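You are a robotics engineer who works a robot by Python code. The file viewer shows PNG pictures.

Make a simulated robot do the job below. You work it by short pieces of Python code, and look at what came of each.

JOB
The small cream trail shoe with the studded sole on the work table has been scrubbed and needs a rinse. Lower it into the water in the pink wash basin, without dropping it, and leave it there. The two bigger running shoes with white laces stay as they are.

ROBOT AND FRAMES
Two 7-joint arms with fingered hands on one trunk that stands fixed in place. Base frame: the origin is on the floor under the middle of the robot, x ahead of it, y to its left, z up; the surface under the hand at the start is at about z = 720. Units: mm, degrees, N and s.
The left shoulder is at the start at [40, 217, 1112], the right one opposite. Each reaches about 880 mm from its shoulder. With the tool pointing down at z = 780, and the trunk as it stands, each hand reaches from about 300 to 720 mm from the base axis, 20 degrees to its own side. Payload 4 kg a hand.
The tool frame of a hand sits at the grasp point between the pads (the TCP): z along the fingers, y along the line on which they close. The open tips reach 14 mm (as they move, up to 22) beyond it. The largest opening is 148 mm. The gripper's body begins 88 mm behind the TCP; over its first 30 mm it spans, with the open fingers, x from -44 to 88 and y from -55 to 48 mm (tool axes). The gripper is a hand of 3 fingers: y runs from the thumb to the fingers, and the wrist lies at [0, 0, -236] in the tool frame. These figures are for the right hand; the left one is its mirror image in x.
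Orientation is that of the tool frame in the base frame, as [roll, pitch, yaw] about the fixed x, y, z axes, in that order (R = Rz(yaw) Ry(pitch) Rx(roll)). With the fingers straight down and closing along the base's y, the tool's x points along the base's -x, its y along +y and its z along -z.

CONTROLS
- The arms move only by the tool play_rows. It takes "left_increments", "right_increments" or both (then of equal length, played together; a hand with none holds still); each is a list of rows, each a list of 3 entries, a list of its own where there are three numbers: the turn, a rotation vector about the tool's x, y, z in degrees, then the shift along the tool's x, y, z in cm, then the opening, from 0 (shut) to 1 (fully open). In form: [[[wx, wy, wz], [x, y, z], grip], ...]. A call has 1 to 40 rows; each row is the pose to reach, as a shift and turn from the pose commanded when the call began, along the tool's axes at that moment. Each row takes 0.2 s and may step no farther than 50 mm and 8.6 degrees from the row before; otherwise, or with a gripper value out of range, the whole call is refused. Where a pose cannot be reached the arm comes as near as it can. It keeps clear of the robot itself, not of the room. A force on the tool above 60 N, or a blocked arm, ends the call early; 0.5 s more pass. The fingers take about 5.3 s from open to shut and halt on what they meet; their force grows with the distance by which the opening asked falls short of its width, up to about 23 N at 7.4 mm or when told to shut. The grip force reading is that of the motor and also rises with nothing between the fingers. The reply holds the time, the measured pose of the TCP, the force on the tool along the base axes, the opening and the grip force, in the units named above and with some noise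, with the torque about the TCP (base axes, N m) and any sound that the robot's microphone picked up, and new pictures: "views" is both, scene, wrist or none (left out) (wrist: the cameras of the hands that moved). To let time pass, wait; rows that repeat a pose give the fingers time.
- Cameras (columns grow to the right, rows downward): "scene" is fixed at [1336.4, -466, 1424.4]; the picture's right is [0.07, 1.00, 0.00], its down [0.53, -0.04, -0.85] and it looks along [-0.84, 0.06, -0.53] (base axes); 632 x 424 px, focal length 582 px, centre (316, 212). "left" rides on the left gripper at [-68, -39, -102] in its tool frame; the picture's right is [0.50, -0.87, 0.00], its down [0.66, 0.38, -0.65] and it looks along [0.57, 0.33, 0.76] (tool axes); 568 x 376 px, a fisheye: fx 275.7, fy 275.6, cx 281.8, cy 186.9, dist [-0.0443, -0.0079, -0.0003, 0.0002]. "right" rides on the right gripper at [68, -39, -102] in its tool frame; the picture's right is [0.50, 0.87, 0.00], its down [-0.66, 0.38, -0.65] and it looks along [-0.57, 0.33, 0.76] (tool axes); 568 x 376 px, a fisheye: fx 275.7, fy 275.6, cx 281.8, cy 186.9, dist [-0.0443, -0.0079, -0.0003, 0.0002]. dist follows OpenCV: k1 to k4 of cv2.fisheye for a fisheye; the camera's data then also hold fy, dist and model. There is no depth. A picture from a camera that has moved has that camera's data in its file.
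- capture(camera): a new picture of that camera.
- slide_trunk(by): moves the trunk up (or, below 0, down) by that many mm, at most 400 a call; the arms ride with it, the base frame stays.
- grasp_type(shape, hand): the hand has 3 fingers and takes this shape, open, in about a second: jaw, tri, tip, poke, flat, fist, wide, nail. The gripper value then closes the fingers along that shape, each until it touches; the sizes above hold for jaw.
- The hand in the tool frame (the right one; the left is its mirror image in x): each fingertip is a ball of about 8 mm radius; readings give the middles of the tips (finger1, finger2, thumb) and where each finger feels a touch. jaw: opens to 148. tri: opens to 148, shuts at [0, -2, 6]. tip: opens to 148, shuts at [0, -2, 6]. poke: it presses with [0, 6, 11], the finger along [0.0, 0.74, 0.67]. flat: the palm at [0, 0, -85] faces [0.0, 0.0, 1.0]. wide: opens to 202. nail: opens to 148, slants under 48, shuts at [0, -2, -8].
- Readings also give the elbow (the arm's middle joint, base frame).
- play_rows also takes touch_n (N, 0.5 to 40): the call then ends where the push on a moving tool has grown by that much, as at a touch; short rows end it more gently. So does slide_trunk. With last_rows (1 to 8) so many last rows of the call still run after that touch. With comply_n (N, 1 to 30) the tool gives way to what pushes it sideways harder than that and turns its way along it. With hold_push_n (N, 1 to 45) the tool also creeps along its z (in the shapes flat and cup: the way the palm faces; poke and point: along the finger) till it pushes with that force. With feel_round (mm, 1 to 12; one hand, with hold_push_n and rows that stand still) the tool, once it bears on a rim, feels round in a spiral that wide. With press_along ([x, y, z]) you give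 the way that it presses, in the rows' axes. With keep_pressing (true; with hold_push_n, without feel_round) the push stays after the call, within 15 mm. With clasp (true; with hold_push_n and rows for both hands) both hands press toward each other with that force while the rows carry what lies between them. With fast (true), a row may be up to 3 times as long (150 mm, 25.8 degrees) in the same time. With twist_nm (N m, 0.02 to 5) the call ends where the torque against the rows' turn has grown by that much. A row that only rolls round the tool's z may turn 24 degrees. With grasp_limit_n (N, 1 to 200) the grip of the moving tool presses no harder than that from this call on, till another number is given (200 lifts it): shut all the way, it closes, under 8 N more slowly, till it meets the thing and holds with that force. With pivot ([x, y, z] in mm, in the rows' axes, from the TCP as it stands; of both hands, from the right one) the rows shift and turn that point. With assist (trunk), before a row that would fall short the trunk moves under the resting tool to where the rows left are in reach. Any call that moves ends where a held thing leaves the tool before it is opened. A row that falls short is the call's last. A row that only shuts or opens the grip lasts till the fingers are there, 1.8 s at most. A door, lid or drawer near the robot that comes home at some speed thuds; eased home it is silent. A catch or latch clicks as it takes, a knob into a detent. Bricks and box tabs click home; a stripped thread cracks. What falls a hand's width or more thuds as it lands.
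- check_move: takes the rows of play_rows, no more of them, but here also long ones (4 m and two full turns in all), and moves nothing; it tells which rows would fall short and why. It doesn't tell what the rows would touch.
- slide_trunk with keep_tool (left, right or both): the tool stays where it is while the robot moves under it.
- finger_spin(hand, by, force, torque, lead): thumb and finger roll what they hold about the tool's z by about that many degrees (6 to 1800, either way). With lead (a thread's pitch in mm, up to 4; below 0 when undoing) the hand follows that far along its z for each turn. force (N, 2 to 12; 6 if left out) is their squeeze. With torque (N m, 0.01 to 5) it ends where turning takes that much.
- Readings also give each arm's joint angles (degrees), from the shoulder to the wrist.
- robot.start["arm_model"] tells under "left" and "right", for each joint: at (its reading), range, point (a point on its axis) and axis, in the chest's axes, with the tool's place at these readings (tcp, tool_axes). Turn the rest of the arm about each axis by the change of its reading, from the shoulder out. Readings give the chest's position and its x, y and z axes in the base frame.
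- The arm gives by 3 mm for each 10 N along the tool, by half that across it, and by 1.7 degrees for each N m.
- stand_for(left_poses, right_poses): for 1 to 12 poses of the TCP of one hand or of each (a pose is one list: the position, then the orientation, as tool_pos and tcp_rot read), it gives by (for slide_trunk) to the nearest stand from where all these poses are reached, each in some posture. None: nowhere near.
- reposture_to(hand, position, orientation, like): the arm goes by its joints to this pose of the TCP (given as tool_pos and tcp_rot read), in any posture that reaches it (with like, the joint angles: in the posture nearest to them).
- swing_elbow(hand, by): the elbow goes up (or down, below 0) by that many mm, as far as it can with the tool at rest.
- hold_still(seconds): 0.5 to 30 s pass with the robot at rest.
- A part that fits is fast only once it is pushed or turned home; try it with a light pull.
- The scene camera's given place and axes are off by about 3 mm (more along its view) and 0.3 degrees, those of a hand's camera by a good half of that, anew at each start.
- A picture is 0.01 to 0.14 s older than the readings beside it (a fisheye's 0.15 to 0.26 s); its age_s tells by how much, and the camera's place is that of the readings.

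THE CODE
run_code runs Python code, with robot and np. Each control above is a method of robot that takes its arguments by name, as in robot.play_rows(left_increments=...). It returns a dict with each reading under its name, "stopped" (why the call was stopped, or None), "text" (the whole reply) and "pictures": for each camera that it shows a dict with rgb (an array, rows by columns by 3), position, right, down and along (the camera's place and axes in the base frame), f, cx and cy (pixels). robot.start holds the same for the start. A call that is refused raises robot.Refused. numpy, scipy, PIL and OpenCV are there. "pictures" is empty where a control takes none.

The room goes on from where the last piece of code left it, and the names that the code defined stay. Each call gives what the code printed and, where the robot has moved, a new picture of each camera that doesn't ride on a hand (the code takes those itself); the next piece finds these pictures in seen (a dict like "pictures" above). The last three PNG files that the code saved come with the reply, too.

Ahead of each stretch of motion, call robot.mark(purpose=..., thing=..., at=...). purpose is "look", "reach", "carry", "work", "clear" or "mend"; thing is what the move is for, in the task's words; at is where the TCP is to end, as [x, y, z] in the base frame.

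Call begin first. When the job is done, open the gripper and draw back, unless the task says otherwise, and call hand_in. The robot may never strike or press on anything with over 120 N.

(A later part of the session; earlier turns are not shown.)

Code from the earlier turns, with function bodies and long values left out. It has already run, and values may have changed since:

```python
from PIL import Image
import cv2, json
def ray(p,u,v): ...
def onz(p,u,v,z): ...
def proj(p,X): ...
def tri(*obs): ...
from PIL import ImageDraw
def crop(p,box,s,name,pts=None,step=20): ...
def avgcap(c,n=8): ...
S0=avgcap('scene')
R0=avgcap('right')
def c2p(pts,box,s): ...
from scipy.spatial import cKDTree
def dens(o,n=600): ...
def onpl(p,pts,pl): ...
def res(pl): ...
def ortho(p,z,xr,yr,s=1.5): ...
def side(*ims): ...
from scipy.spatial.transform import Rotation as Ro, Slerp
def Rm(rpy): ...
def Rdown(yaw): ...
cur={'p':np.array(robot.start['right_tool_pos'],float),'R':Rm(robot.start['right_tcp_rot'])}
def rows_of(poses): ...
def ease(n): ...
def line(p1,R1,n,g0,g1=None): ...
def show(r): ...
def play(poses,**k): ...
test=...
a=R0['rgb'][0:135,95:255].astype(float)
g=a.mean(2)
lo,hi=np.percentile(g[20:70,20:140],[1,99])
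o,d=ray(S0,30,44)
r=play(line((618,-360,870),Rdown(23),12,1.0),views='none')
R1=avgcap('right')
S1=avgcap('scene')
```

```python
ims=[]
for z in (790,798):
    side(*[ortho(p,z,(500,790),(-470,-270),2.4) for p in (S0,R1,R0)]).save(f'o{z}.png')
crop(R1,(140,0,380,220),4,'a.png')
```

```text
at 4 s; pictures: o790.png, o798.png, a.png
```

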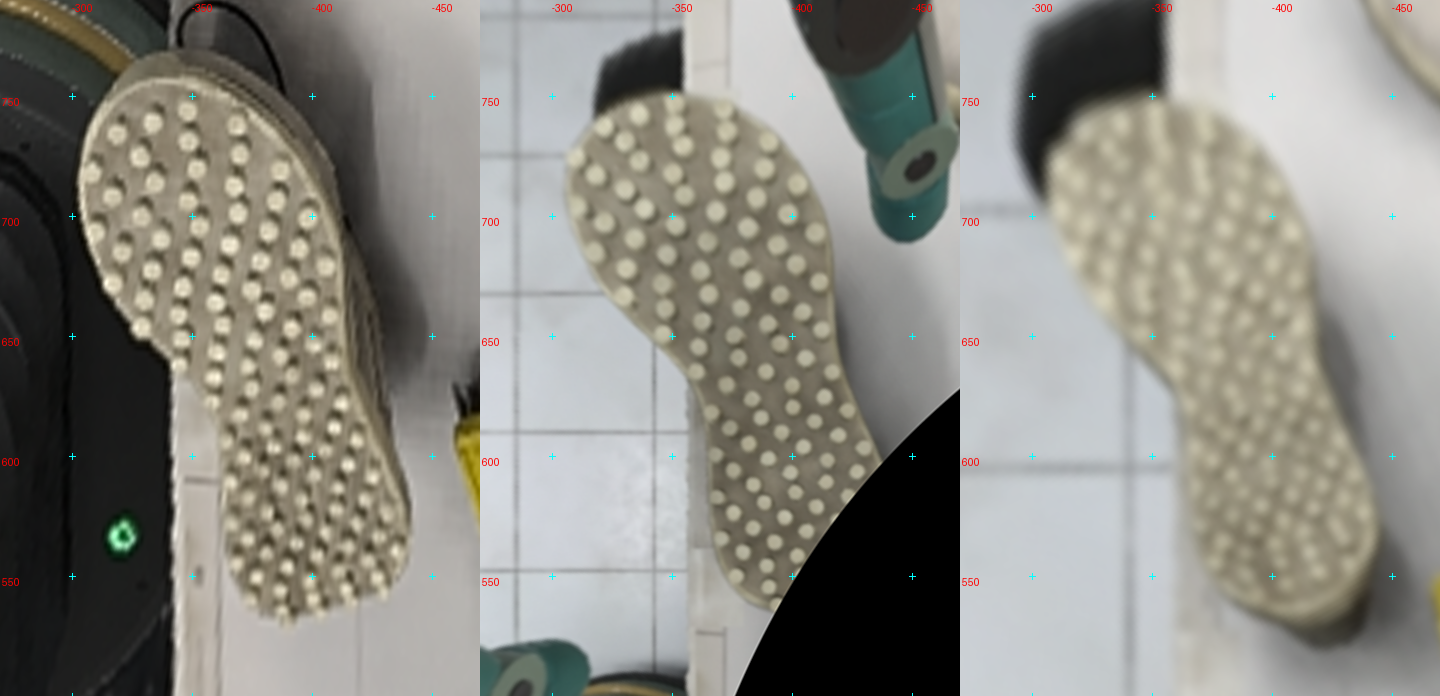

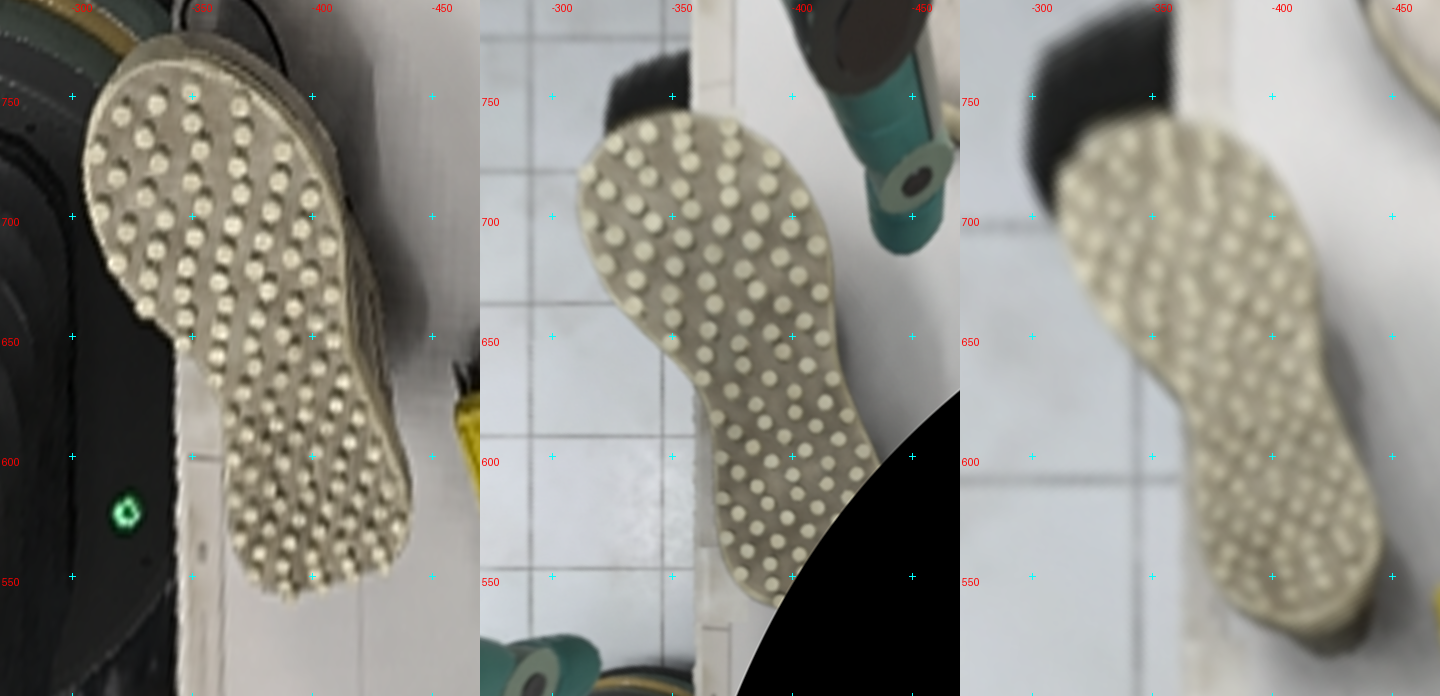

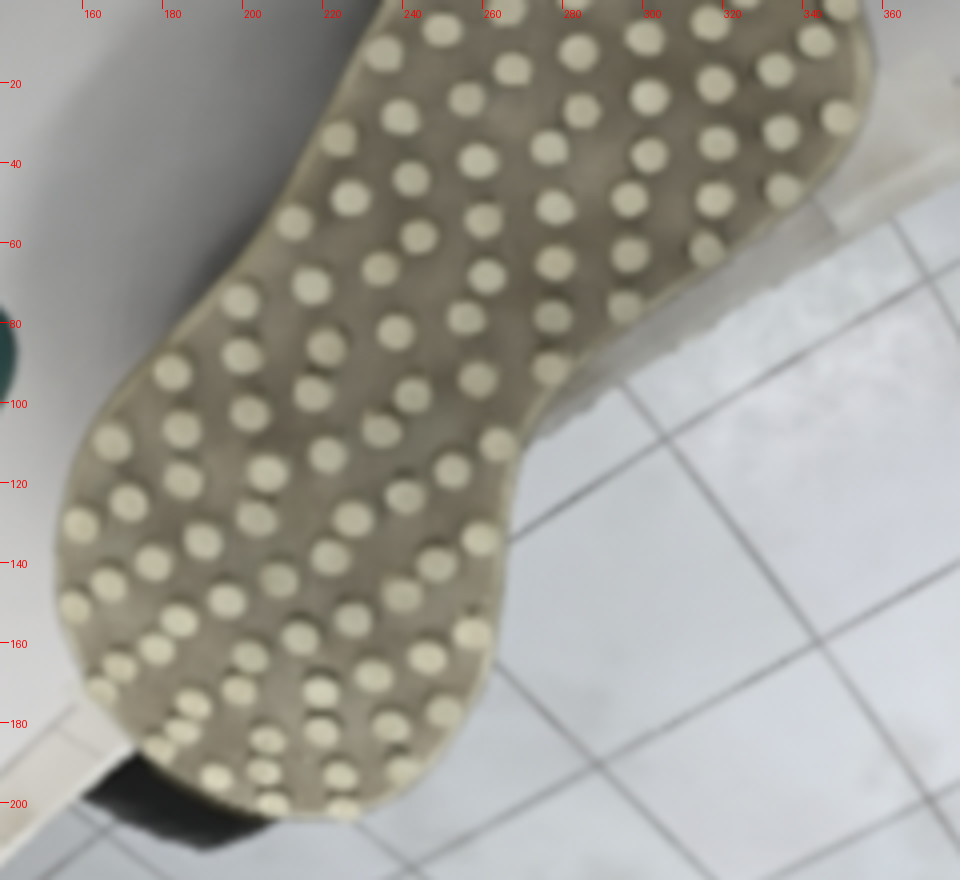

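```python
pairs=[((92,172),(576,158)),((117,133),(604,127)),((153,122),(639,114)),((188,111),(673,105)),((236,124),(724,109)),((280,169),(769,141)),((308,216),(797,183)),((326,266),(816,232)),((329,316),(819,281)),((331,363),(822,329)),((341,403),(832,371)),((357,440),(848,410)),((372,476),(864,448)),((97,231),(578,207)),((112,284),(594,252)),((141,328),(625,296)),((180,366),(663,333)),((212,403),(696,371)),((228,441),(712,412)),((230,483),(717,455)),((231,524),(718,497)),((237,562),(721,538))]
def o2w(u,v): return [790-v/2.4,-270-u/2.4,790]
studs=[]
for a,b in pairs:
    ua=proj(S0,o2w(*a))[0]; ub=proj(R1,o2w(b[0]-480,b[1]))[0]
    X,e=tri((S0,*ua),(R1,*ub)); studs.append(X); print(X.round(1),e)
studs=np.array(studs)
print('tape',tri((S0,346,293.3),(R1,382.5,20)), tri((R0,309.5,112.5),(R1,382.5,20)))
```

```text
[ 721.9 -310.3  793. ] [1.3, 1.3]
[ 736.3 -320.5  791.1] [1.5, 1.5]
[ 741.2 -335.5  791.7] [1.4, 1.4]
[ 745.2 -349.7  791.3] [1.1, 1.1]
[ 741.8 -370.7  793.3] [1.8, 1.8]
[ 726.  -389.4  796.4] [2.0, 2.0]
[ 707.9 -401.   797.8] [1.9, 1.9]
[ 687.9 -408.6  798.5] [1.9, 1.9]
[ 668.1 -409.8  799.1] [1.9, 1.9]
[ 649.  -410.8  799.3] [2.1, 2.1]
[ 632.4 -414.9  799.2] [2.0, 2.0]
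[ 616.9 -421.3  799.1] [1.9, 1.9]
[ 601.9 -427.6  799.1] [2.0, 2.0]
[ 699.9 -312.9  795.6] [1.1, 1.1]
[ 680.5 -320.   797.6] [1.6, 1.6]
[ 662.7 -332.3  797.9] [1.8, 1.8]
[ 647.6 -348.1  798.6] [1.5, 1.5]
[ 632.4 -361.3  798.7] [1.5, 1.5]
[ 616.2 -367.7  798.3] [1.4, 1.4]
[ 599.  -369.1  798.2] [1.9, 1.9]
[ 582.3 -369.5  798.2] [1.9, 1.9]
[ 565.9 -371.2  797.9] [1.3, 1.3]
tape (array([ 509.08538735, -351.79741687,  723.50725178]), [0.8, 0.8]) (array([ 509.08347825, -353.80880541,  721.86339311]), [1.6, 1.6])
at 4 s; pictures: none, as the robot has not moved
```

```python
lat=c2p([(385,0),(350,65),(315,135),(275,210),(235,270),(180,325),(125,380),(85,435),(62,495),(55,560),(60,620),(85,685)],(140,0),4)
med=c2p([(868,0),(878,60),(868,125),(830,180),(770,228),(700,275),(630,320),(570,370),(530,430),(513,490),(506,560),(497,640),(475,710),(435,770)],(140,0),4)
L=onpl(R1,lat,[793,0,0])[:,:2];M=onpl(R1,med,[793,0,0])[:,:2]
print(L.round(),M.round())
outl=np.vstack([[[536,-405],[542,-428],[560,-441],[580,-442]],L,[[752,-360],[752,-335]],M[::-1]])
od=dens(outl,1500); T=cKDTree(od)
mo=cv2.moments(od.astype(np.float32)); print('centroid',mo['m10']/mo['m00'],mo['m01']/mo['m00']); print(cv2.minEnclosingCircle(od.astype(np.float32)))
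def contacts(c,yaw):
    out=[]
    for ang in (150,30,270):
        d=np.array([np.cos(np.radians(ang+yaw)),np.sin(np.radians(ang+yaw))])
        rs=np.arange(82,0,-.25); dist,idx=T.query(np.array(c)+rs[:,None]*d)
        i=np.argmax(dist<8.5); q=np.array(c)+rs[i]*d; n=(q-od[idx[i]]);n/=np.linalg.norm(n)
        out.append((rs[i],round(dist[0],1),round(np.degrees(np.arccos(n@d)))))
    return out
for c in [(618,-360),(621,-366),(622,-369),(626,-366),(630,-364),(634,-363),(638,-360),(642,-358)]:
    for yaw in (20,23,26,29): print(c,yaw,[tuple(map(float,k)) for k in contacts(c,yaw)])
```

```text
[[ 597. -437.]
 [ 608. -432.]
 [ 621. -426.]
 [ 635. -421.]
 [ 648. -417.]
 [ 663. -417.]
 [ 679. -417.]
 [ 694. -415.]
 [ 709. -410.]
 [ 722. -401.]
 [ 734. -391.]
 [ 744. -376.]] [[ 534. -393.]
 [ 539. -383.]
 [ 547. -374.]
 [ 558. -369.]
 [ 572. -367.]
 [ 586. -366.]
 [ 601. -366.]
 [ 615. -365.]
 [ 628. -360.]
 [ 638. -352.]
 [ 649. -341.]
 [ 662. -327.]
 [ 678. -316.]
 [ 696. -308.]]
centroid 650.1877883344367 -378.64464425199856
((646.0369873046875, -379.49493408203125), 114.9510498046875)
(618, -360) 20 [(13.0, 28.9, 75.0), (10.75, 19.6, 74.0), (71.5, 18.8, 4.0)]
(618, -360) 23 [(17.0, 25.5, 81.0), (9.25, 23.6, 69.0), (72.0, 18.1, 12.0)]
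(618, -360) 26 [(31.0, 22.1, 85.0), (8.25, 27.5, 63.0), (73.0, 16.7, 19.0)]
(618, -360) 29 [(54.75, 18.6, 81.0), (7.5, 31.4, 58.0), (74.75, 14.8, 28.0)]
(621, -366) 20 [(45.5, 22.2, 76.0), (66.75, 12.9, 76.0), (65.0, 25.3, 4.0)]
(621, -366) 23 [(57.5, 18.8, 77.0), (50.25, 16.9, 81.0), (65.5, 24.4, 11.0)]
(621, -366) 26 [(68.0, 15.4, 69.0), (34.0, 20.8, 82.0), (66.5, 22.7, 20.0)]
(621, -366) 29 [(75.75, 12.1, 60.0), (25.75, 24.7, 76.0), (68.0, 20.7, 28.0)]
(622, -369) 20 [(58.25, 19.1, 74.0), (77.75, 9.8, 71.0), (61.75, 28.5, 4.0)]
(622, -369) 23 [(67.75, 15.7, 67.0), (65.25, 13.8, 76.0), (62.25, 27.5, 11.0)]
(622, -369) 26 [(75.25, 12.4, 59.0), (51.5, 17.8, 79.0), (63.0, 25.7, 19.0)]
(622, -369) 29 [(81.0, 9.1, 50.0), (39.0, 21.6, 79.0), (64.5, 23.7, 27.0)]
(626, -366) 20 [(46.5, 20.1, 78.0), (76.25, 10.5, 70.0), (63.75, 26.0, 10.0)]
(626, -366) 23 [(60.0, 16.5, 77.0), (65.25, 14.5, 72.0), (64.75, 24.5, 17.0)]
(626, -366) 26 [(72.25, 12.8, 70.0), (54.25, 18.3, 76.0), (66.0, 22.7, 26.0)]
(626, -366) 29 [(80.5, 9.2, 59.0), (43.25, 22.1, 78.0), (67.75, 20.6, 30.0)]
(630, -364) 20 [(34.75, 20.6, 80.0), (76.75, 10.7, 67.0), (65.5, 24.1, 17.0)]
(630, -364) 23 [(49.75, 16.8, 82.0), (67.0, 14.5, 69.0), (66.75, 22.5, 22.0)]
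(630, -364) 26 [(68.25, 12.9, 77.0), (57.75, 18.2, 72.0), (68.25, 20.6, 27.0)]
(630, -364) 29 [(80.5, 9.1, 66.0), (48.75, 21.9, 74.0), (70.25, 18.6, 30.0)]
(634, -363) 20 [(30.0, 20.4, 78.0), (78.5, 10.1, 62.0), (66.25, 23.0, 21.0)]
(634, -363) 23 [(41.75, 16.5, 84.0), (70.25, 13.8, 68.0), (67.75, 21.4, 23.0)]
(634, -363) 26 [(65.0, 12.5, 83.0), (62.0, 17.5, 67.0), (69.5, 19.6, 27.0)]
(634, -363) 29 [(81.75, 8.5, 71.0), (54.5, 21.0, 68.0), (71.5, 17.6, 30.0)]
(638, -360) 20 [(22.75, 22.5, 63.0), (75.75, 11.8, 61.0), (69.5, 20.0, 22.0)]
(638, -360) 23 [(25.75, 18.5, 72.0), (68.5, 15.3, 65.0), (71.25, 18.3, 25.0)]
(638, -360) 26 [(32.5, 14.4, 81.0), (61.25, 18.8, 66.0), (73.0, 16.6, 25.0)]
(638, -360) 29 [(72.0, 10.3, 85.0), (54.5, 22.2, 67.0), (75.0, 14.7, 29.0)]
(642, -358) 20 [(21.75, 23.9, 56.0), (74.5, 12.9, 56.0), (71.75, 17.9, 20.0)]
(642, -358) 23 [(23.75, 19.8, 61.0), (68.25, 16.2, 62.0), (73.25, 16.3, 23.0)]
(642, -358) 26 [(26.75, 15.6, 70.0), (62.0, 19.5, 64.0), (75.0, 14.7, 25.0)]
(642, -358) 29 [(33.25, 11.4, 81.0), (55.75, 22.8, 65.0), (77.0, 12.9, 26.0)]
at 4 s; pictures: none, as the robot has not moved
```

```python
from scipy.optimize import linprog
from matplotlib.path import Path
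```

```text
Traceback (most recent call last):
  File "code11", line 3, in <module>
    from matplotlib.path import Path
ModuleNotFoundError: No module named 'matplotlib'
at 4 s; pictures: none, as the robot has not moved
```

```python
from scipy.optimize import linprog
cont=od.astype(np.float32)
def contacts2(c,yaw):
    out=[]
    for ang in (150,30,270):
        d=np.array([np.cos(np.radians(ang+yaw)),np.sin(np.radians(ang+yaw))])
        rs=np.arange(82,0,-.5); Q=np.array(c)+rs[:,None]*d
        if cv2.pointPolygonTest(cont,tuple(map(float,Q[0])),False)>0: return None
        dist,idx=T.query(Q)
        if dist[0]<12 or not (dist<8.5).any(): return None
        i=np.argmax(dist<8.5); n=(Q[i]-od[idx[i]]);n/=np.linalg.norm(n)
        out.append((rs[i],dist[0],od[idx[i]],n,d))
    return out
def cap(cs,mu=0.7,F=10,com=np.array([642,-381])):
    cols=[];rad=[]
    for k,(r_,c_,p,n,d) in enumerate(cs):
        t=np.array([-n[1],n[0]])
        for a in np.arange(12)*np.pi/6:
            f=np.array([*(-n+mu*np.cos(a)*t),mu*np.sin(a)]); cols.append([*f,*np.cross([*(p-com),0],f)]); e=[0,0,0];e[k]=1;rad.append(e)
    A=np.array(cols+[[0,0,-1,0,0,0]]).T; U=np.array(rad+[[0,0,0]]).T
    s=linprog([0]*len(cols)+[-1],A_ub=U,b_ub=[F]*3,A_eq=A,b_eq=np.zeros(6)); return -s.fun
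out=[]
for yaw in range(-60,60,4):
    best=None
    for x in range(600,690,3):
        for y in range(-410,-345,2):
            cs=contacts2((x,y),yaw)
            if cs is None: continue
            rr=[k[0] for k in cs]
            if max(rr)-min(rr)>10: continue
            angs=[round(np.degrees(np.arccos(k[3]@k[4]))) for k in cs]
            w=cap(cs)
            if best is None or w>best[0]: best=(round(w,1),x,y,[float(q) for q in rr],angs)
    print(yaw,best)
```

```text
-60 None
-56 None
-52 None
-48 (10.8, 636, -410, [58.5, 49.0, 55.0], [19, 69, 66])
-44 (10.4, 633, -410, [56.5, 59.5, 49.5], [4, 66, 65])
-40 (7.9, 672, -384, [61.5, 69.5, 60.5], [24, 30, 60])
-36 (8.2, 687, -378, [65.5, 62.0, 58.5], [15, 26, 38])
-32 (9.0, 687, -374, [61.5, 66.5, 60.5], [11, 29, 32])
-28 None
-24 None
-20 None
-16 None
-12 None
-8 None
-4 None
0 None
4 None
8 None
12 None
16 None
20 (10.6, 615, -370, [57.5, 62.5, 63.0], [69, 82, 0])
24 (12.5, 624, -366, [63.0, 56.5, 65.0], [76, 78, 19])
28 (5.8, 687, -352, [59.5, 60.5, 69.5], [51, 21, 3])
32 None
36 None
40 None
44 None
48 None
52 None
56 None
at 4 s; pictures: none, as the robot has not moved
```

```python
def tips(r): return np.array(r['right_tool_pos'])+Rm(r['right_tcp_rot']).apply(np.array(r['right_fingertips']))
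tp=tips(r);print(tp.round(1))
crop(S1,(285,215,425,305),8,'a.png',pts=proj(S1,tp),step=10)
crop(R1,(80,50,480,300),3,'b.png',pts=proj(R1,tp))
```

```text
[[ 536.8 -349.2  866.7]
 [ 667.5 -293.7  867.6]
 [ 649.5 -435.1  867.3]]
at 4 s; pictures: a.png, b.png
```

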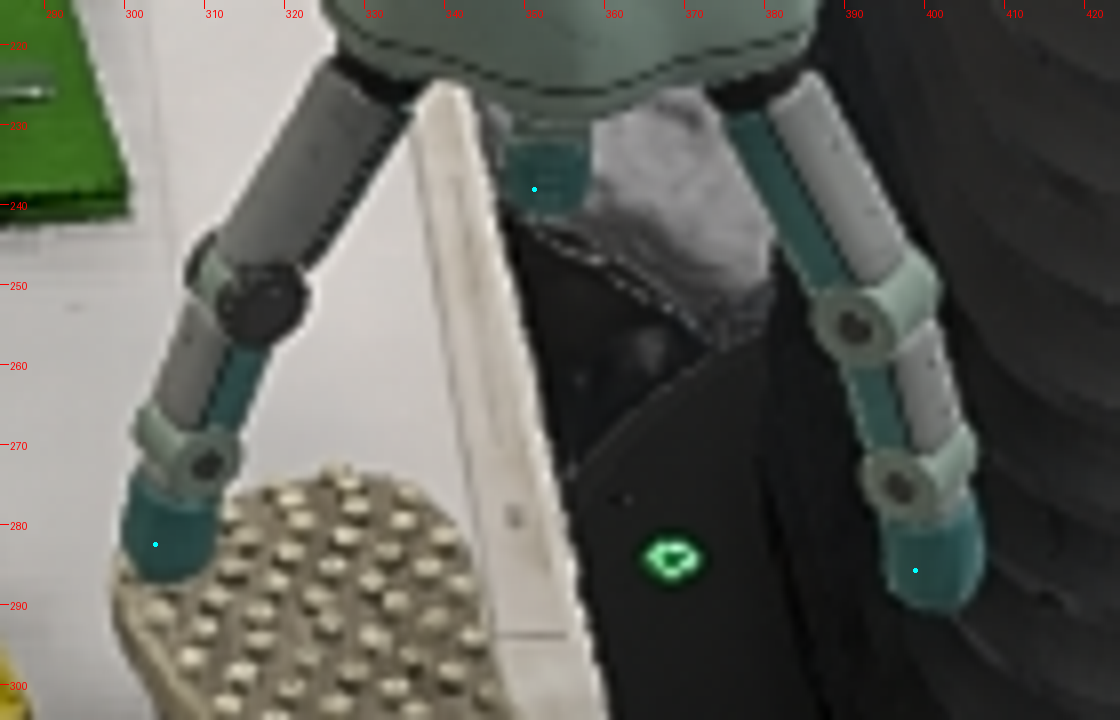

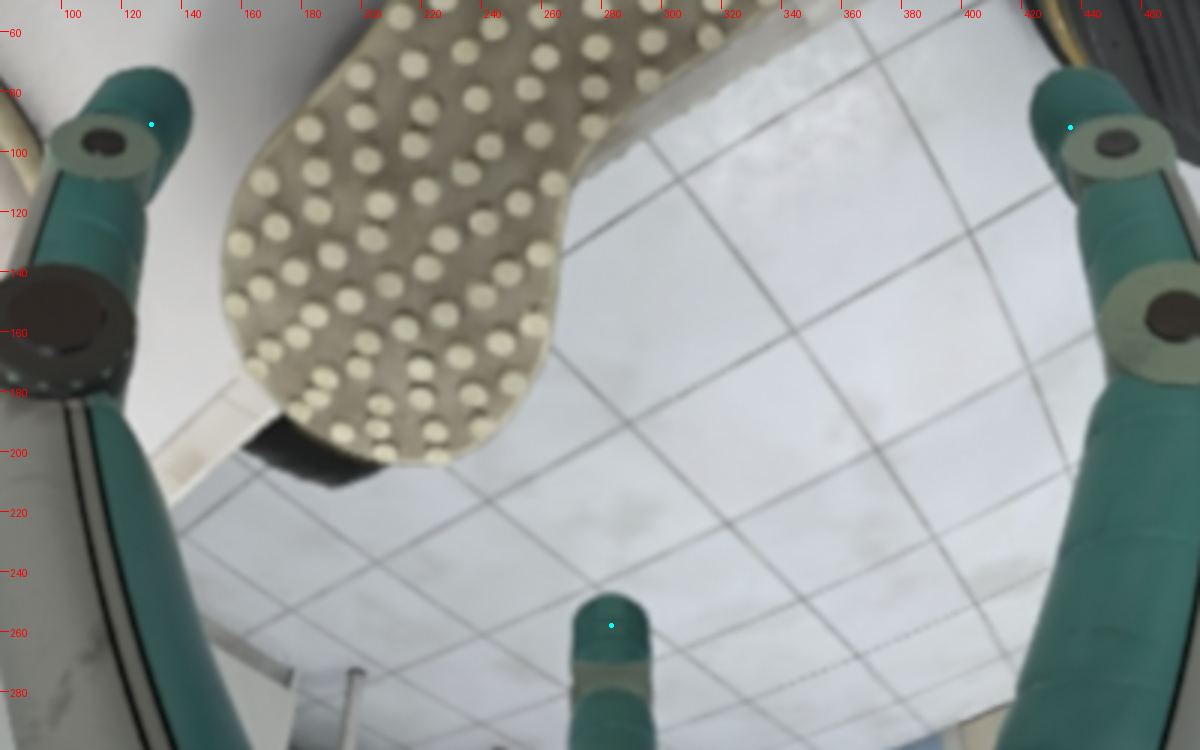

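```python
cur['p']=np.array(r['right_tool_pos'],float)
robot.mark(purpose='reach',thing='small cream trail shoe',at=[622,-366,775])
r=play(line((622,-366,775),Rdown(22.7),9,1.0),views='none')
R2=avgcap('right',4); S2=avgcap('scene',4)
crop(R2,(0,0,568,376),2,'a.png',step=50)
crop(S2,(260,215,440,400),5,'b.png')
```

```text
t: 6.5
right_tool_pos: [622.1, -366.1, 774.7]
right_tcp_rot: [-180.0, 0.3, -157.1]
right_wrist_force: [0.3, 0.3, -0.9]
right_moment: [0.01, -0.02, 0.01]
right_width: 147.8
right_grasp_force: 0.1
right_shape: jaw
right_fingertips: [[70.4, 40.7, 6.2], [-71.6, 41.0, 6.1], [0.1, -82.3, 6.0]]
right_joint angles: [90.6, -6.2, 116.3, 53.3, 50.1, 82.0, -0.4]
right_elbow: [407.7, -202.6, 1102.4]
right joints allow a turn about the tool's z of: [180.0, -180.0]
trunk travel left (down, up): [-282.0, 223.0]
chest position: [5.8, -0.8, 1114.2]
at 7 s; pictures: scene, a.png, b.png
```

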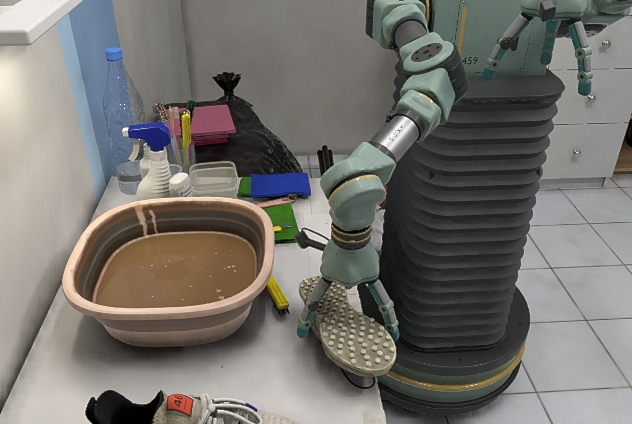

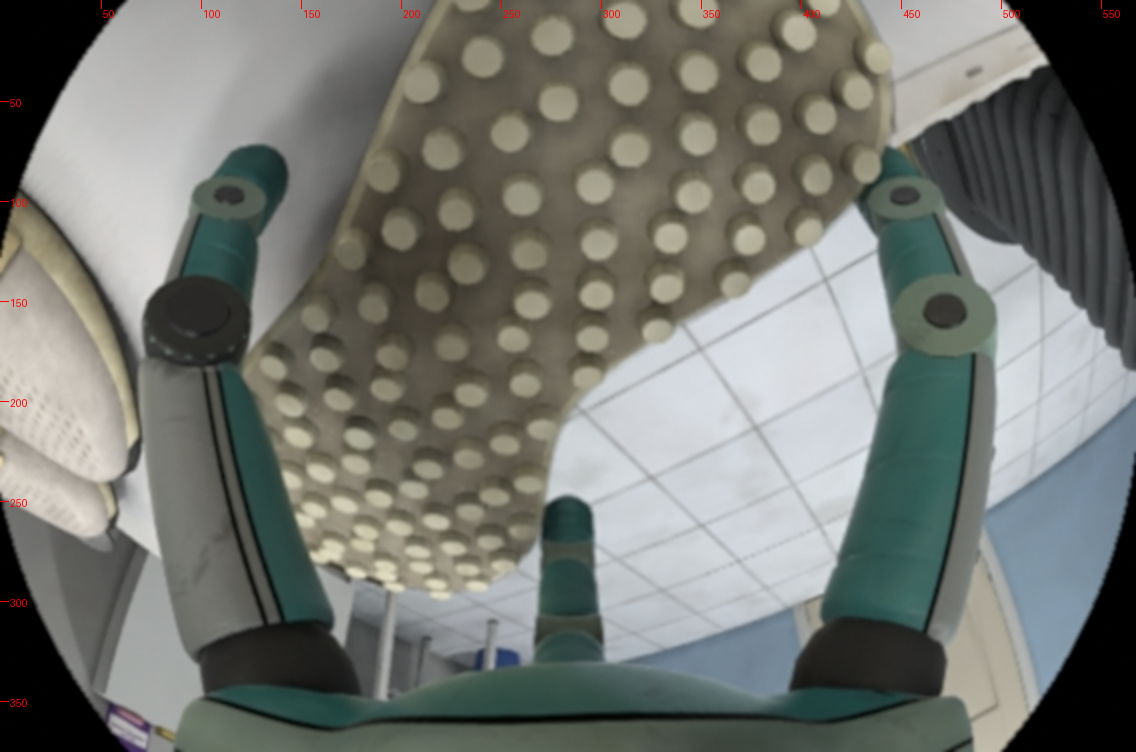

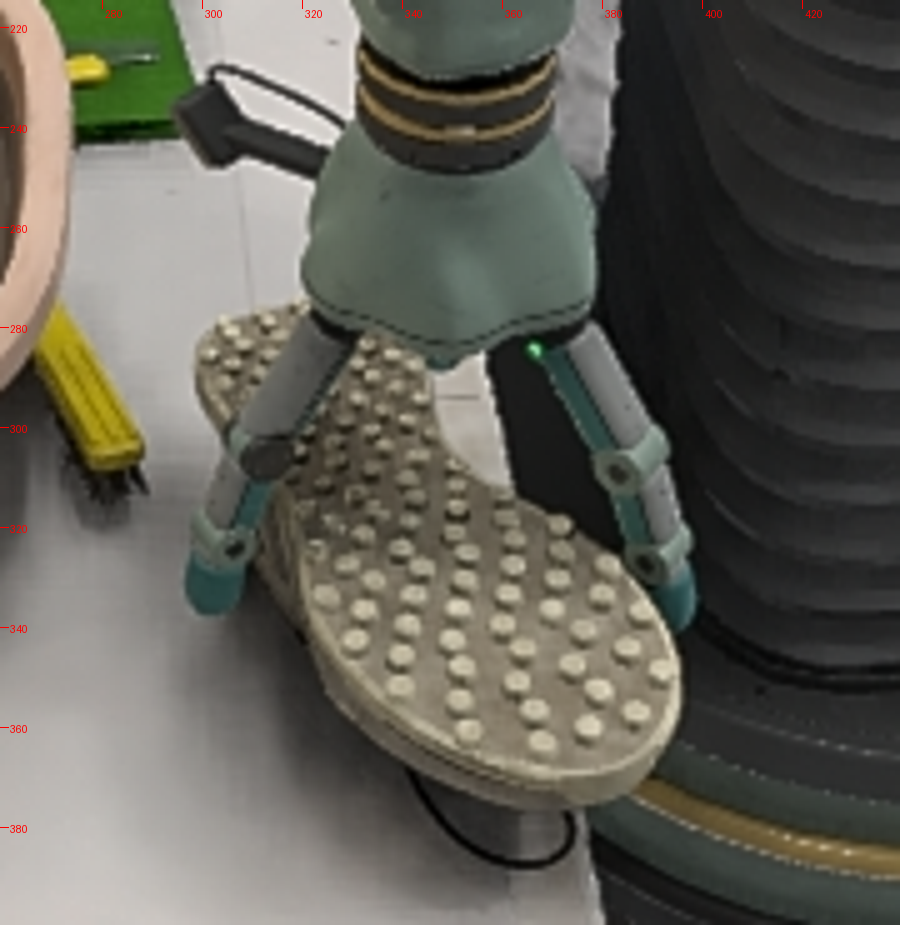

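```python
r=play([(cur['p'],cur['R'],0.7),(cur['p'],cur['R'],0.45),(cur['p'],cur['R'],0.45)],views='none')
R3=avgcap('right',4); S3=avgcap('scene',4)
crop(R3,(0,0,568,376),2,'a.png',step=50)
crop(S3,(260,215,440,400),5,'b.png')
```

```text
t: 9.4
right_tool_pos: [622.5, -365.7, 772.9]
right_tcp_rot: [179.9, 0.2, -157.1]
right_wrist_force: [0.0, -0.2, 0.8]
right_mean force: [0.03, -0.1, -0.07]
right_moment: [0.01, 0.02, -0.01]
right_width: 69.5
right_grasp_force: 10.9
right_shape: jaw
right_fingertips: [[19.9, 22.5, 1.5], [-18.0, 18.3, 1.3], [0.3, -52.6, 5.9]]
right_touch: [[43.0, 24.3, -27.0], [-40.4, 21.3, -21.4], [-0.9, -47.4, 3.9]]
right_joint angles: [90.5, -6.2, 116.4, 53.3, 50.1, 82.0, -0.4]
right_elbow: [407.7, -202.6, 1102.4]
right joints allow a turn about the tool's z of: [180.0, -180.0]
trunk travel left (down, up): [-282.0, 223.0]
chest position: [6.1, -1.0, 1114.2]
at 9 s; pictures: scene, a.png, b.png
```

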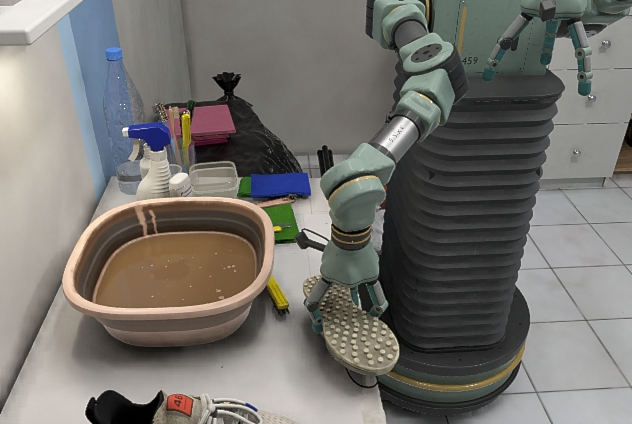

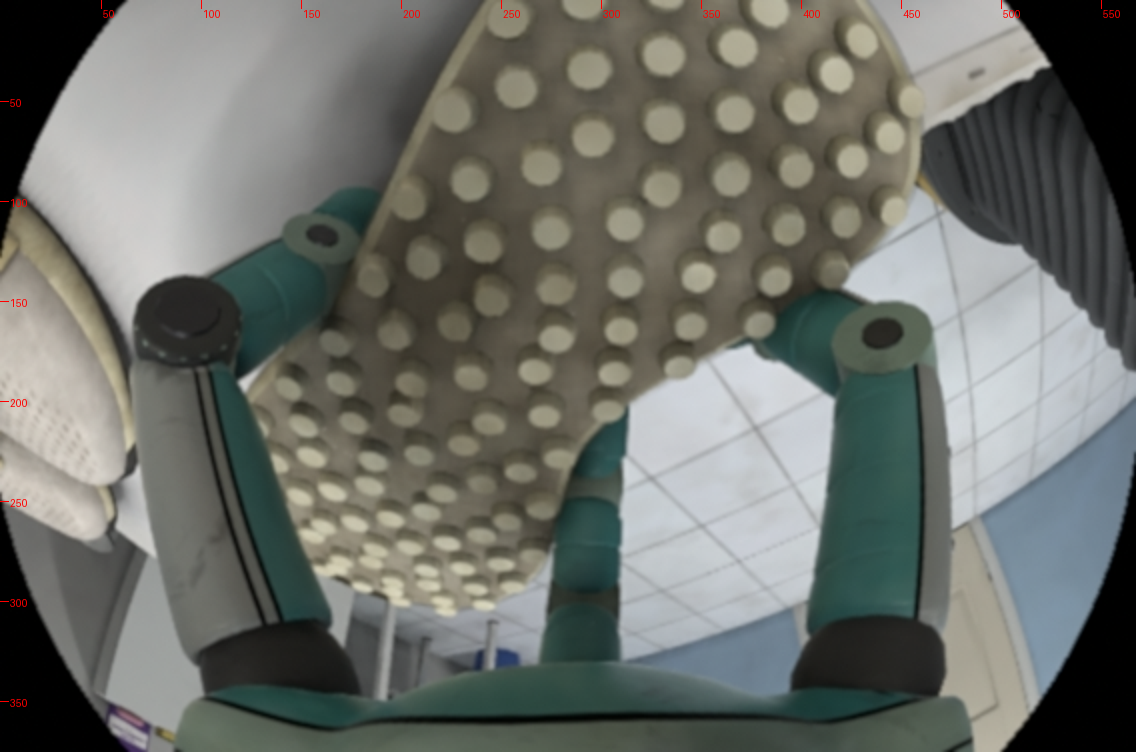

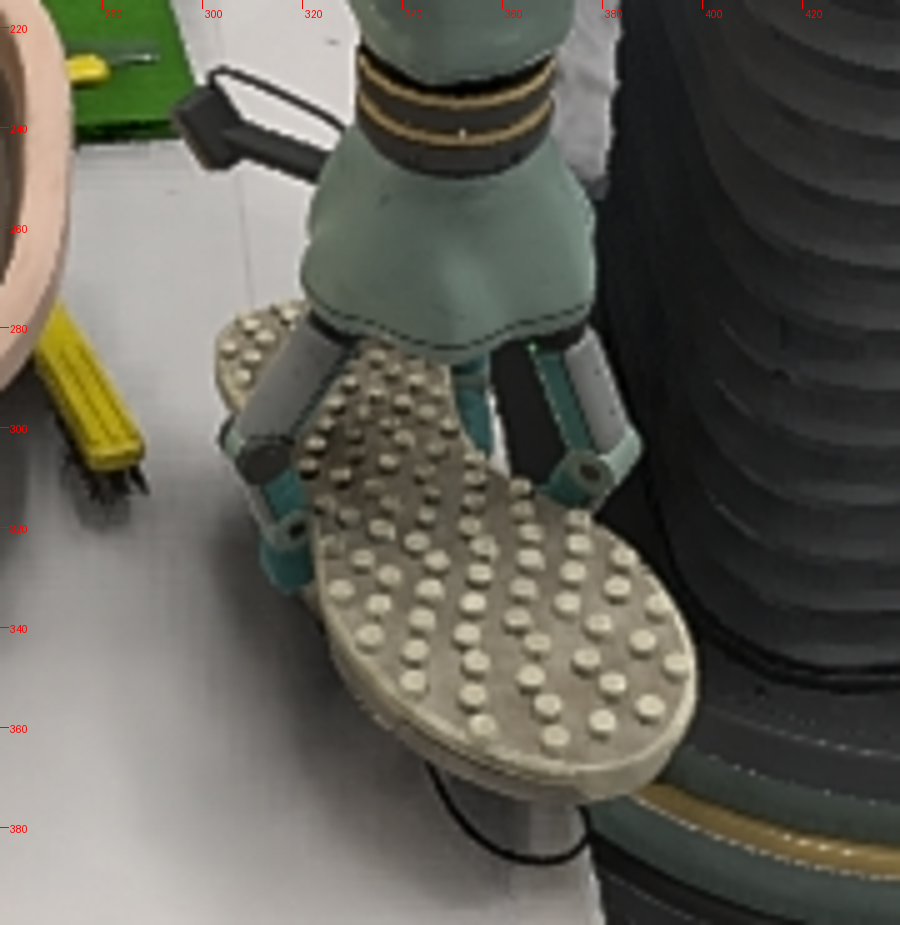

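```python
G=0.41
r=play([(cur['p'],cur['R'],G)],views='none')
R3=avgcap('right',4); S3=avgcap('scene',4)
crop(R3,(0,0,568,376),2,'a.png',step=50)
```

```text
t: 10.1
right_tool_pos: [622.5, -365.8, 772.9]
right_tcp_rot: [179.9, 0.2, -157.1]
right_wrist_force: [0.8, 0.1, 0.5]
right_mean force: [0.0, -0.16, -0.15]
right_moment: [-0.01, 0.05, 0.02]
right_width: 68.8
right_grasp_force: 23.4
right_shape: jaw
right_fingertips: [[18.1, 21.4, 1.1], [-14.4, 17.3, -0.2], [0.3, -52.6, 5.9]]
right_touch: [[41.3, 23.7, -23.4], [-38.1, 21.3, -21.4], [-1.2, -49.1, 3.9]]
right_joint angles: [90.5, -6.2, 116.4, 53.3, 50.1, 82.0, -0.4]
right_elbow: [407.7, -202.6, 1102.4]
right joints allow a turn about the tool's z of: [180.0, -180.0]
trunk travel left (down, up): [-282.0, 223.0]
chest position: [6.0, -1.0, 1114.2]
at 10 s; pictures: scene, a.png
```

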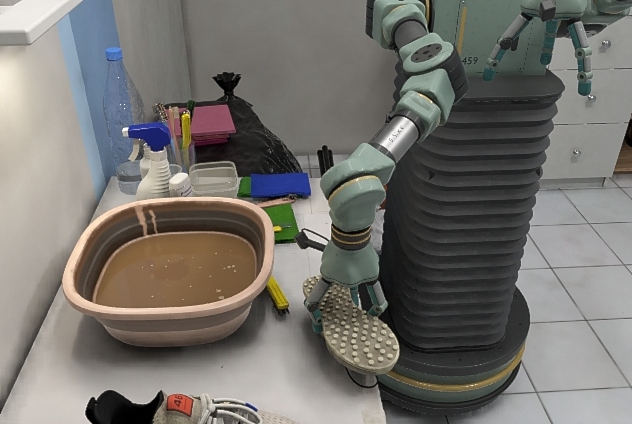

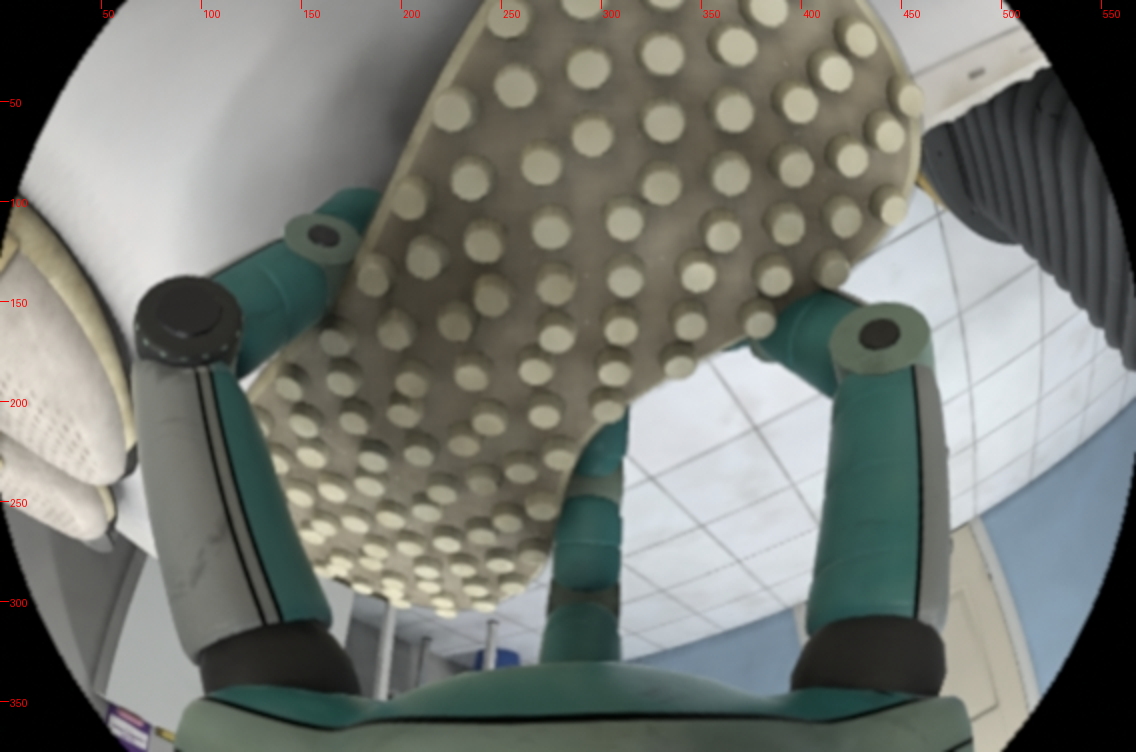

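```python
cur['p']=np.array(r['right_tool_pos'],float)
robot.mark(purpose='carry',thing='small cream trail shoe',at=[478,-657,778])
r=play(line((622,-368,810),cur['R'],6,G),views='none')
R4=avgcap('right',4); S4=avgcap('scene',4)
crop(R4,(0,0,568,376),2,'a.png',step=50)
crop(S4,(260,200,440,400),5,'b.png')
```

```text
t: 11.7
right_tool_pos: [622.0, -368.4, 811.5]
right_tcp_rot: [179.9, 0.2, -157.1]
right_wrist_force: [0.5, -0.4, -1.4]
right_moment: [0.05, 0.06, -0.01]
right_width: 68.7
right_grasp_force: 22.9
right_shape: jaw
right_fingertips: [[18.1, 21.4, 1.1], [-14.4, 17.3, -0.2], [0.3, -52.6, 5.9]]
right_touch: [[40.6, 23.7, -23.7], [-37.9, 20.9, -21.8], [-1.2, -47.9, 3.3]]
right_joint angles: [94.3, -7.0, 115.4, 55.8, 47.4, 85.4, -2.7]
right_elbow: [407.5, -201.9, 1126.7]
right joints allow a turn about the tool's z of: [180.0, -180.0]
trunk travel left (down, up): [-282.0, 223.0]
chest position: [6.0, -0.9, 1114.2]
at 12 s; pictures: scene, a.png, b.png
```

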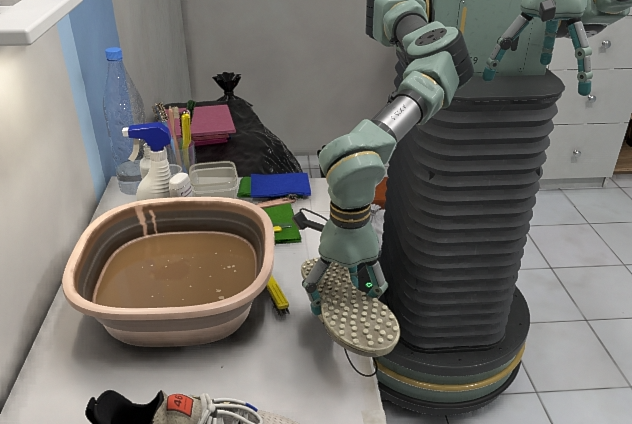

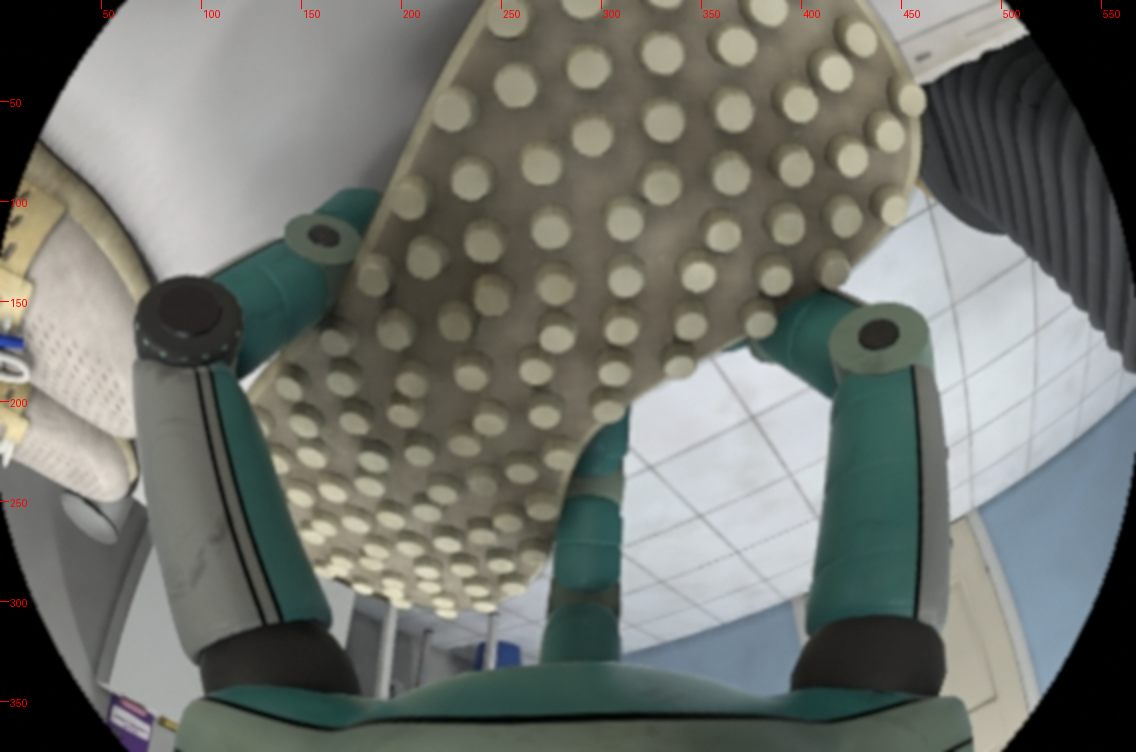

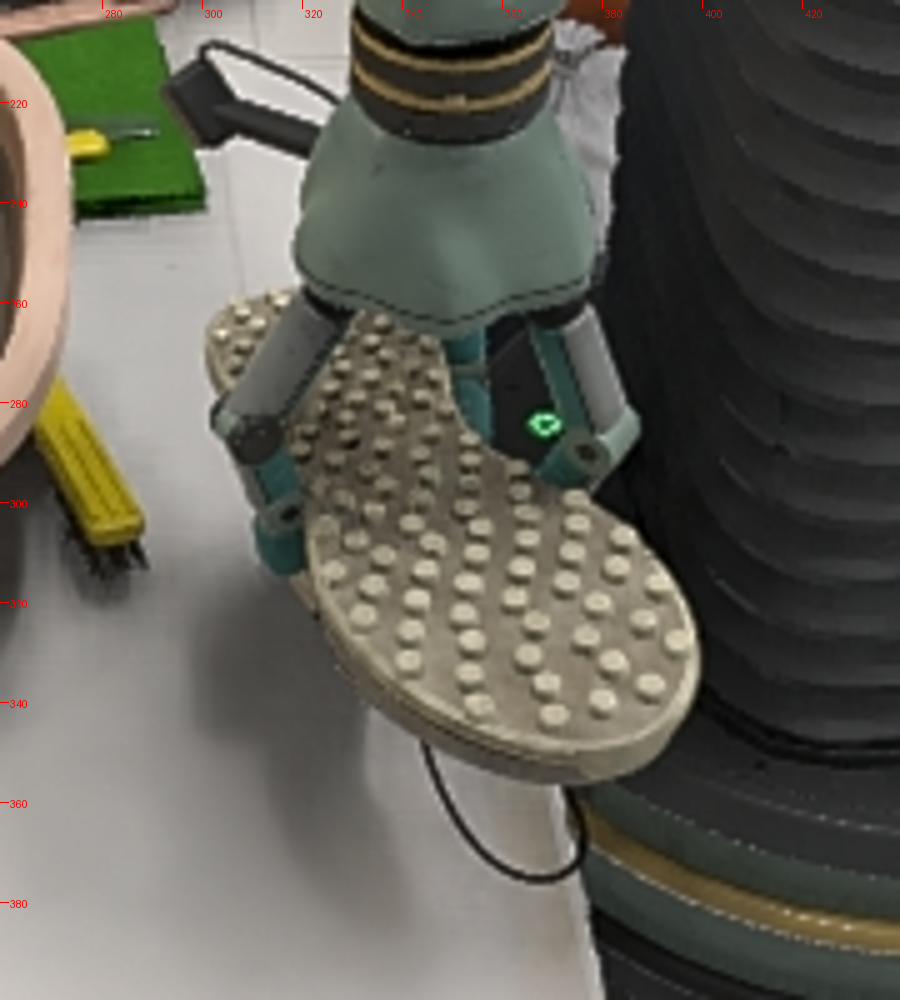

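```python
cur['p']=np.array(r['right_tool_pos'],float)
from scipy.special import comb
def bez(C,n):
    C=np.array(C,float);k=len(C)-1;t=np.linspace(0,1,500)[:,None]
    B=sum(comb(k,i)*t**i*(1-t)**(k-i)*C[i] for i in range(k+1))
    s=np.r_[0,np.cumsum(np.linalg.norm(np.diff(B,axis=0),axis=1))];s/=s[-1]
    e=ease(n);return np.stack([np.interp(e,s,B[:,j]) for j in range(3)],1),e
pts,e=bez([cur['p'],(622,-366,980),(575,-470,990),(472,-672,1000),(480,-657,865)],24)
yaws=22.9+(44-22.9)*np.clip((e-.15)/.72,0,1)
rel=(od+[-2,5])-[622.5,-365.8]
th=np.linspace(0,2*np.pi,400); 
def sq(h,n=3.3): return np.stack([503+h*np.sign(np.cos(th))*abs(np.cos(th))**(2/n),-657+h*np.sign(np.sin(th))*abs(np.sin(th))**(2/n)],1)
rimT=cKDTree(np.vstack([sq(170),sq(162),sq(153)]))
for p,y in zip(pts,yaws):
    a=np.radians(y-22.9);Rz=np.array([[np.cos(a),-np.sin(a)],[np.sin(a),np.cos(a)]])
    dh=rimT.query(rel@Rz.T+p[:2])[0].min(); dl=rimT.query(np.array([95,15])@Rz.T+p[:2])[0]
    print(p.round(),round(y),'shoe-rim horiz',round(dh),'vert',round(p[2]-52-846),'loop horiz',round(dl))
carry=[(p,Rdown(y),G) for p,y in zip(pts,yaws)]
print(robot.check_move(right_increments=rows_of(carry+[((480,-657,772),Rdown(44),G)]))['text'])
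```

```text
[ 622. -368.  814.] 23 shoe-rim horiz 49 vert -84 loop horiz 179
[ 622. -368.  820.] 23 shoe-rim horiz 49 vert -78 loop horiz 179
[ 622. -369.  830.] 23 shoe-rim horiz 48 vert -68 loop horiz 178
[ 621. -370.  844.] 23 shoe-rim horiz 47 vert -54 loop horiz 177
[ 620. -372.  861.] 23 shoe-rim horiz 45 vert -37 loop horiz 175
[ 618. -377.  881.] 23 shoe-rim horiz 40 vert -17 loop horiz 170
[ 614. -385.  903.] 24 shoe-rim horiz 30 vert 5 loop horiz 162
[ 607. -399.  924.] 26 shoe-rim horiz 14 vert 26 loop horiz 148
[ 598. -418.  942.] 28 shoe-rim horiz 0 vert 44 loop horiz 129
[ 586. -442.  956.] 29 shoe-rim horiz 0 vert 58 loop horiz 105
[ 573. -468.  965.] 31 shoe-rim horiz 0 vert 67 loop horiz 78
[ 560. -496.  971.] 33 shoe-rim horiz 0 vert 73 loop horiz 49
[ 546. -524.  972.] 35 shoe-rim horiz 0 vert 74 loop horiz 20
[ 532. -552.  970.] 37 shoe-rim horiz 0 vert 72 loop horiz 1
[ 519. -578.  965.] 39 shoe-rim horiz 0 vert 67 loop horiz 17
[ 507. -602.  957.] 40 shoe-rim horiz 2 vert 59 loop horiz 42
[ 497. -623.  945.] 42 shoe-rim horiz 24 vert 47 loop horiz 64
[ 489. -639.  930.] 44 shoe-rim horiz 40 vert 32 loop horiz 79
[ 483. -650.  913.] 44 shoe-rim horiz 52 vert 15 loop horiz 87
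[ 481. -656.  897.] 44 shoe-rim horiz 53 vert -1 loop horiz 91
[ 480. -658.  883.] 44 shoe-rim horiz 52 vert -15 loop horiz 92
[ 480. -658.  873.] 44 shoe-rim horiz 52 vert -25 loop horiz 92
[ 480. -657.  867.] 44 shoe-rim horiz 52 vert -31 loop horiz 92
[ 480. -657.  865.] 44 shoe-rim horiz 52 vert -33 loop horiz 91
every row is in reach
right fingertips at the last pose, as now bent (base frame): [[452.0, -654.0, 770.0], [478.0, -634.0, 771.0], [516.0, -695.0, 765.0]]
at 12 s; pictures: scene
```

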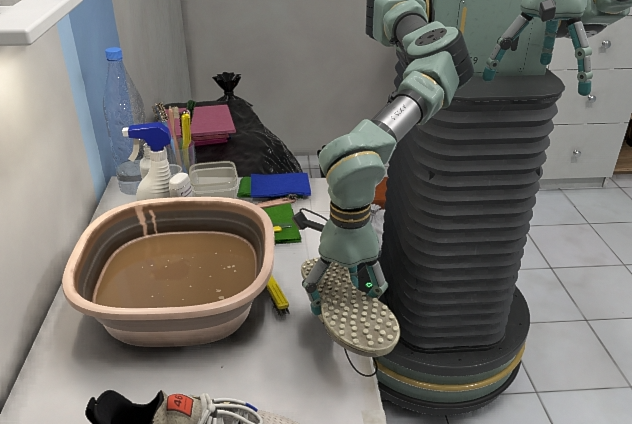

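```python
robot.mark(purpose='carry',thing='small cream trail shoe',at=[480,-657,777])
r=play(carry,views='none')
R5=avgcap('right',4); S5=avgcap('scene',4)
crop(R5,(0,0,568,376),2,'a.png',step=50)
crop(S5,(50,130,300,360),4,'b.png')
```

```text
t: 17.0
right_tool_pos: [479.8, -659.0, 865.3]
right_tcp_rot: [-180.0, -0.1, -136.0]
right_wrist_force: [-0.3, -0.5, -2.5]
right_moment: [0.01, 0.04, 0.01]
right_width: 68.7
right_grasp_force: 23.1
right_shape: jaw
right_fingertips: [[18.1, 21.4, 1.1], [-14.4, 17.3, -0.2], [0.3, -52.6, 5.9]]
right_touch: [[19.0, 15.4, 1.5], [-37.6, 19.3, -20.6], [-0.1, -47.9, 3.6]]
right_joint angles: [103.5, 29.1, 121.0, 46.0, 28.9, 86.7, -45.6]
right_elbow: [339.1, -414.4, 1165.2]
right joints allow a turn about the tool's z of: [230.0, -140.0]
trunk travel left (down, up): [-282.0, 223.0]
chest position: [4.5, -2.6, 1109.9]
at 17 s; pictures: scene, a.png, b.png
```

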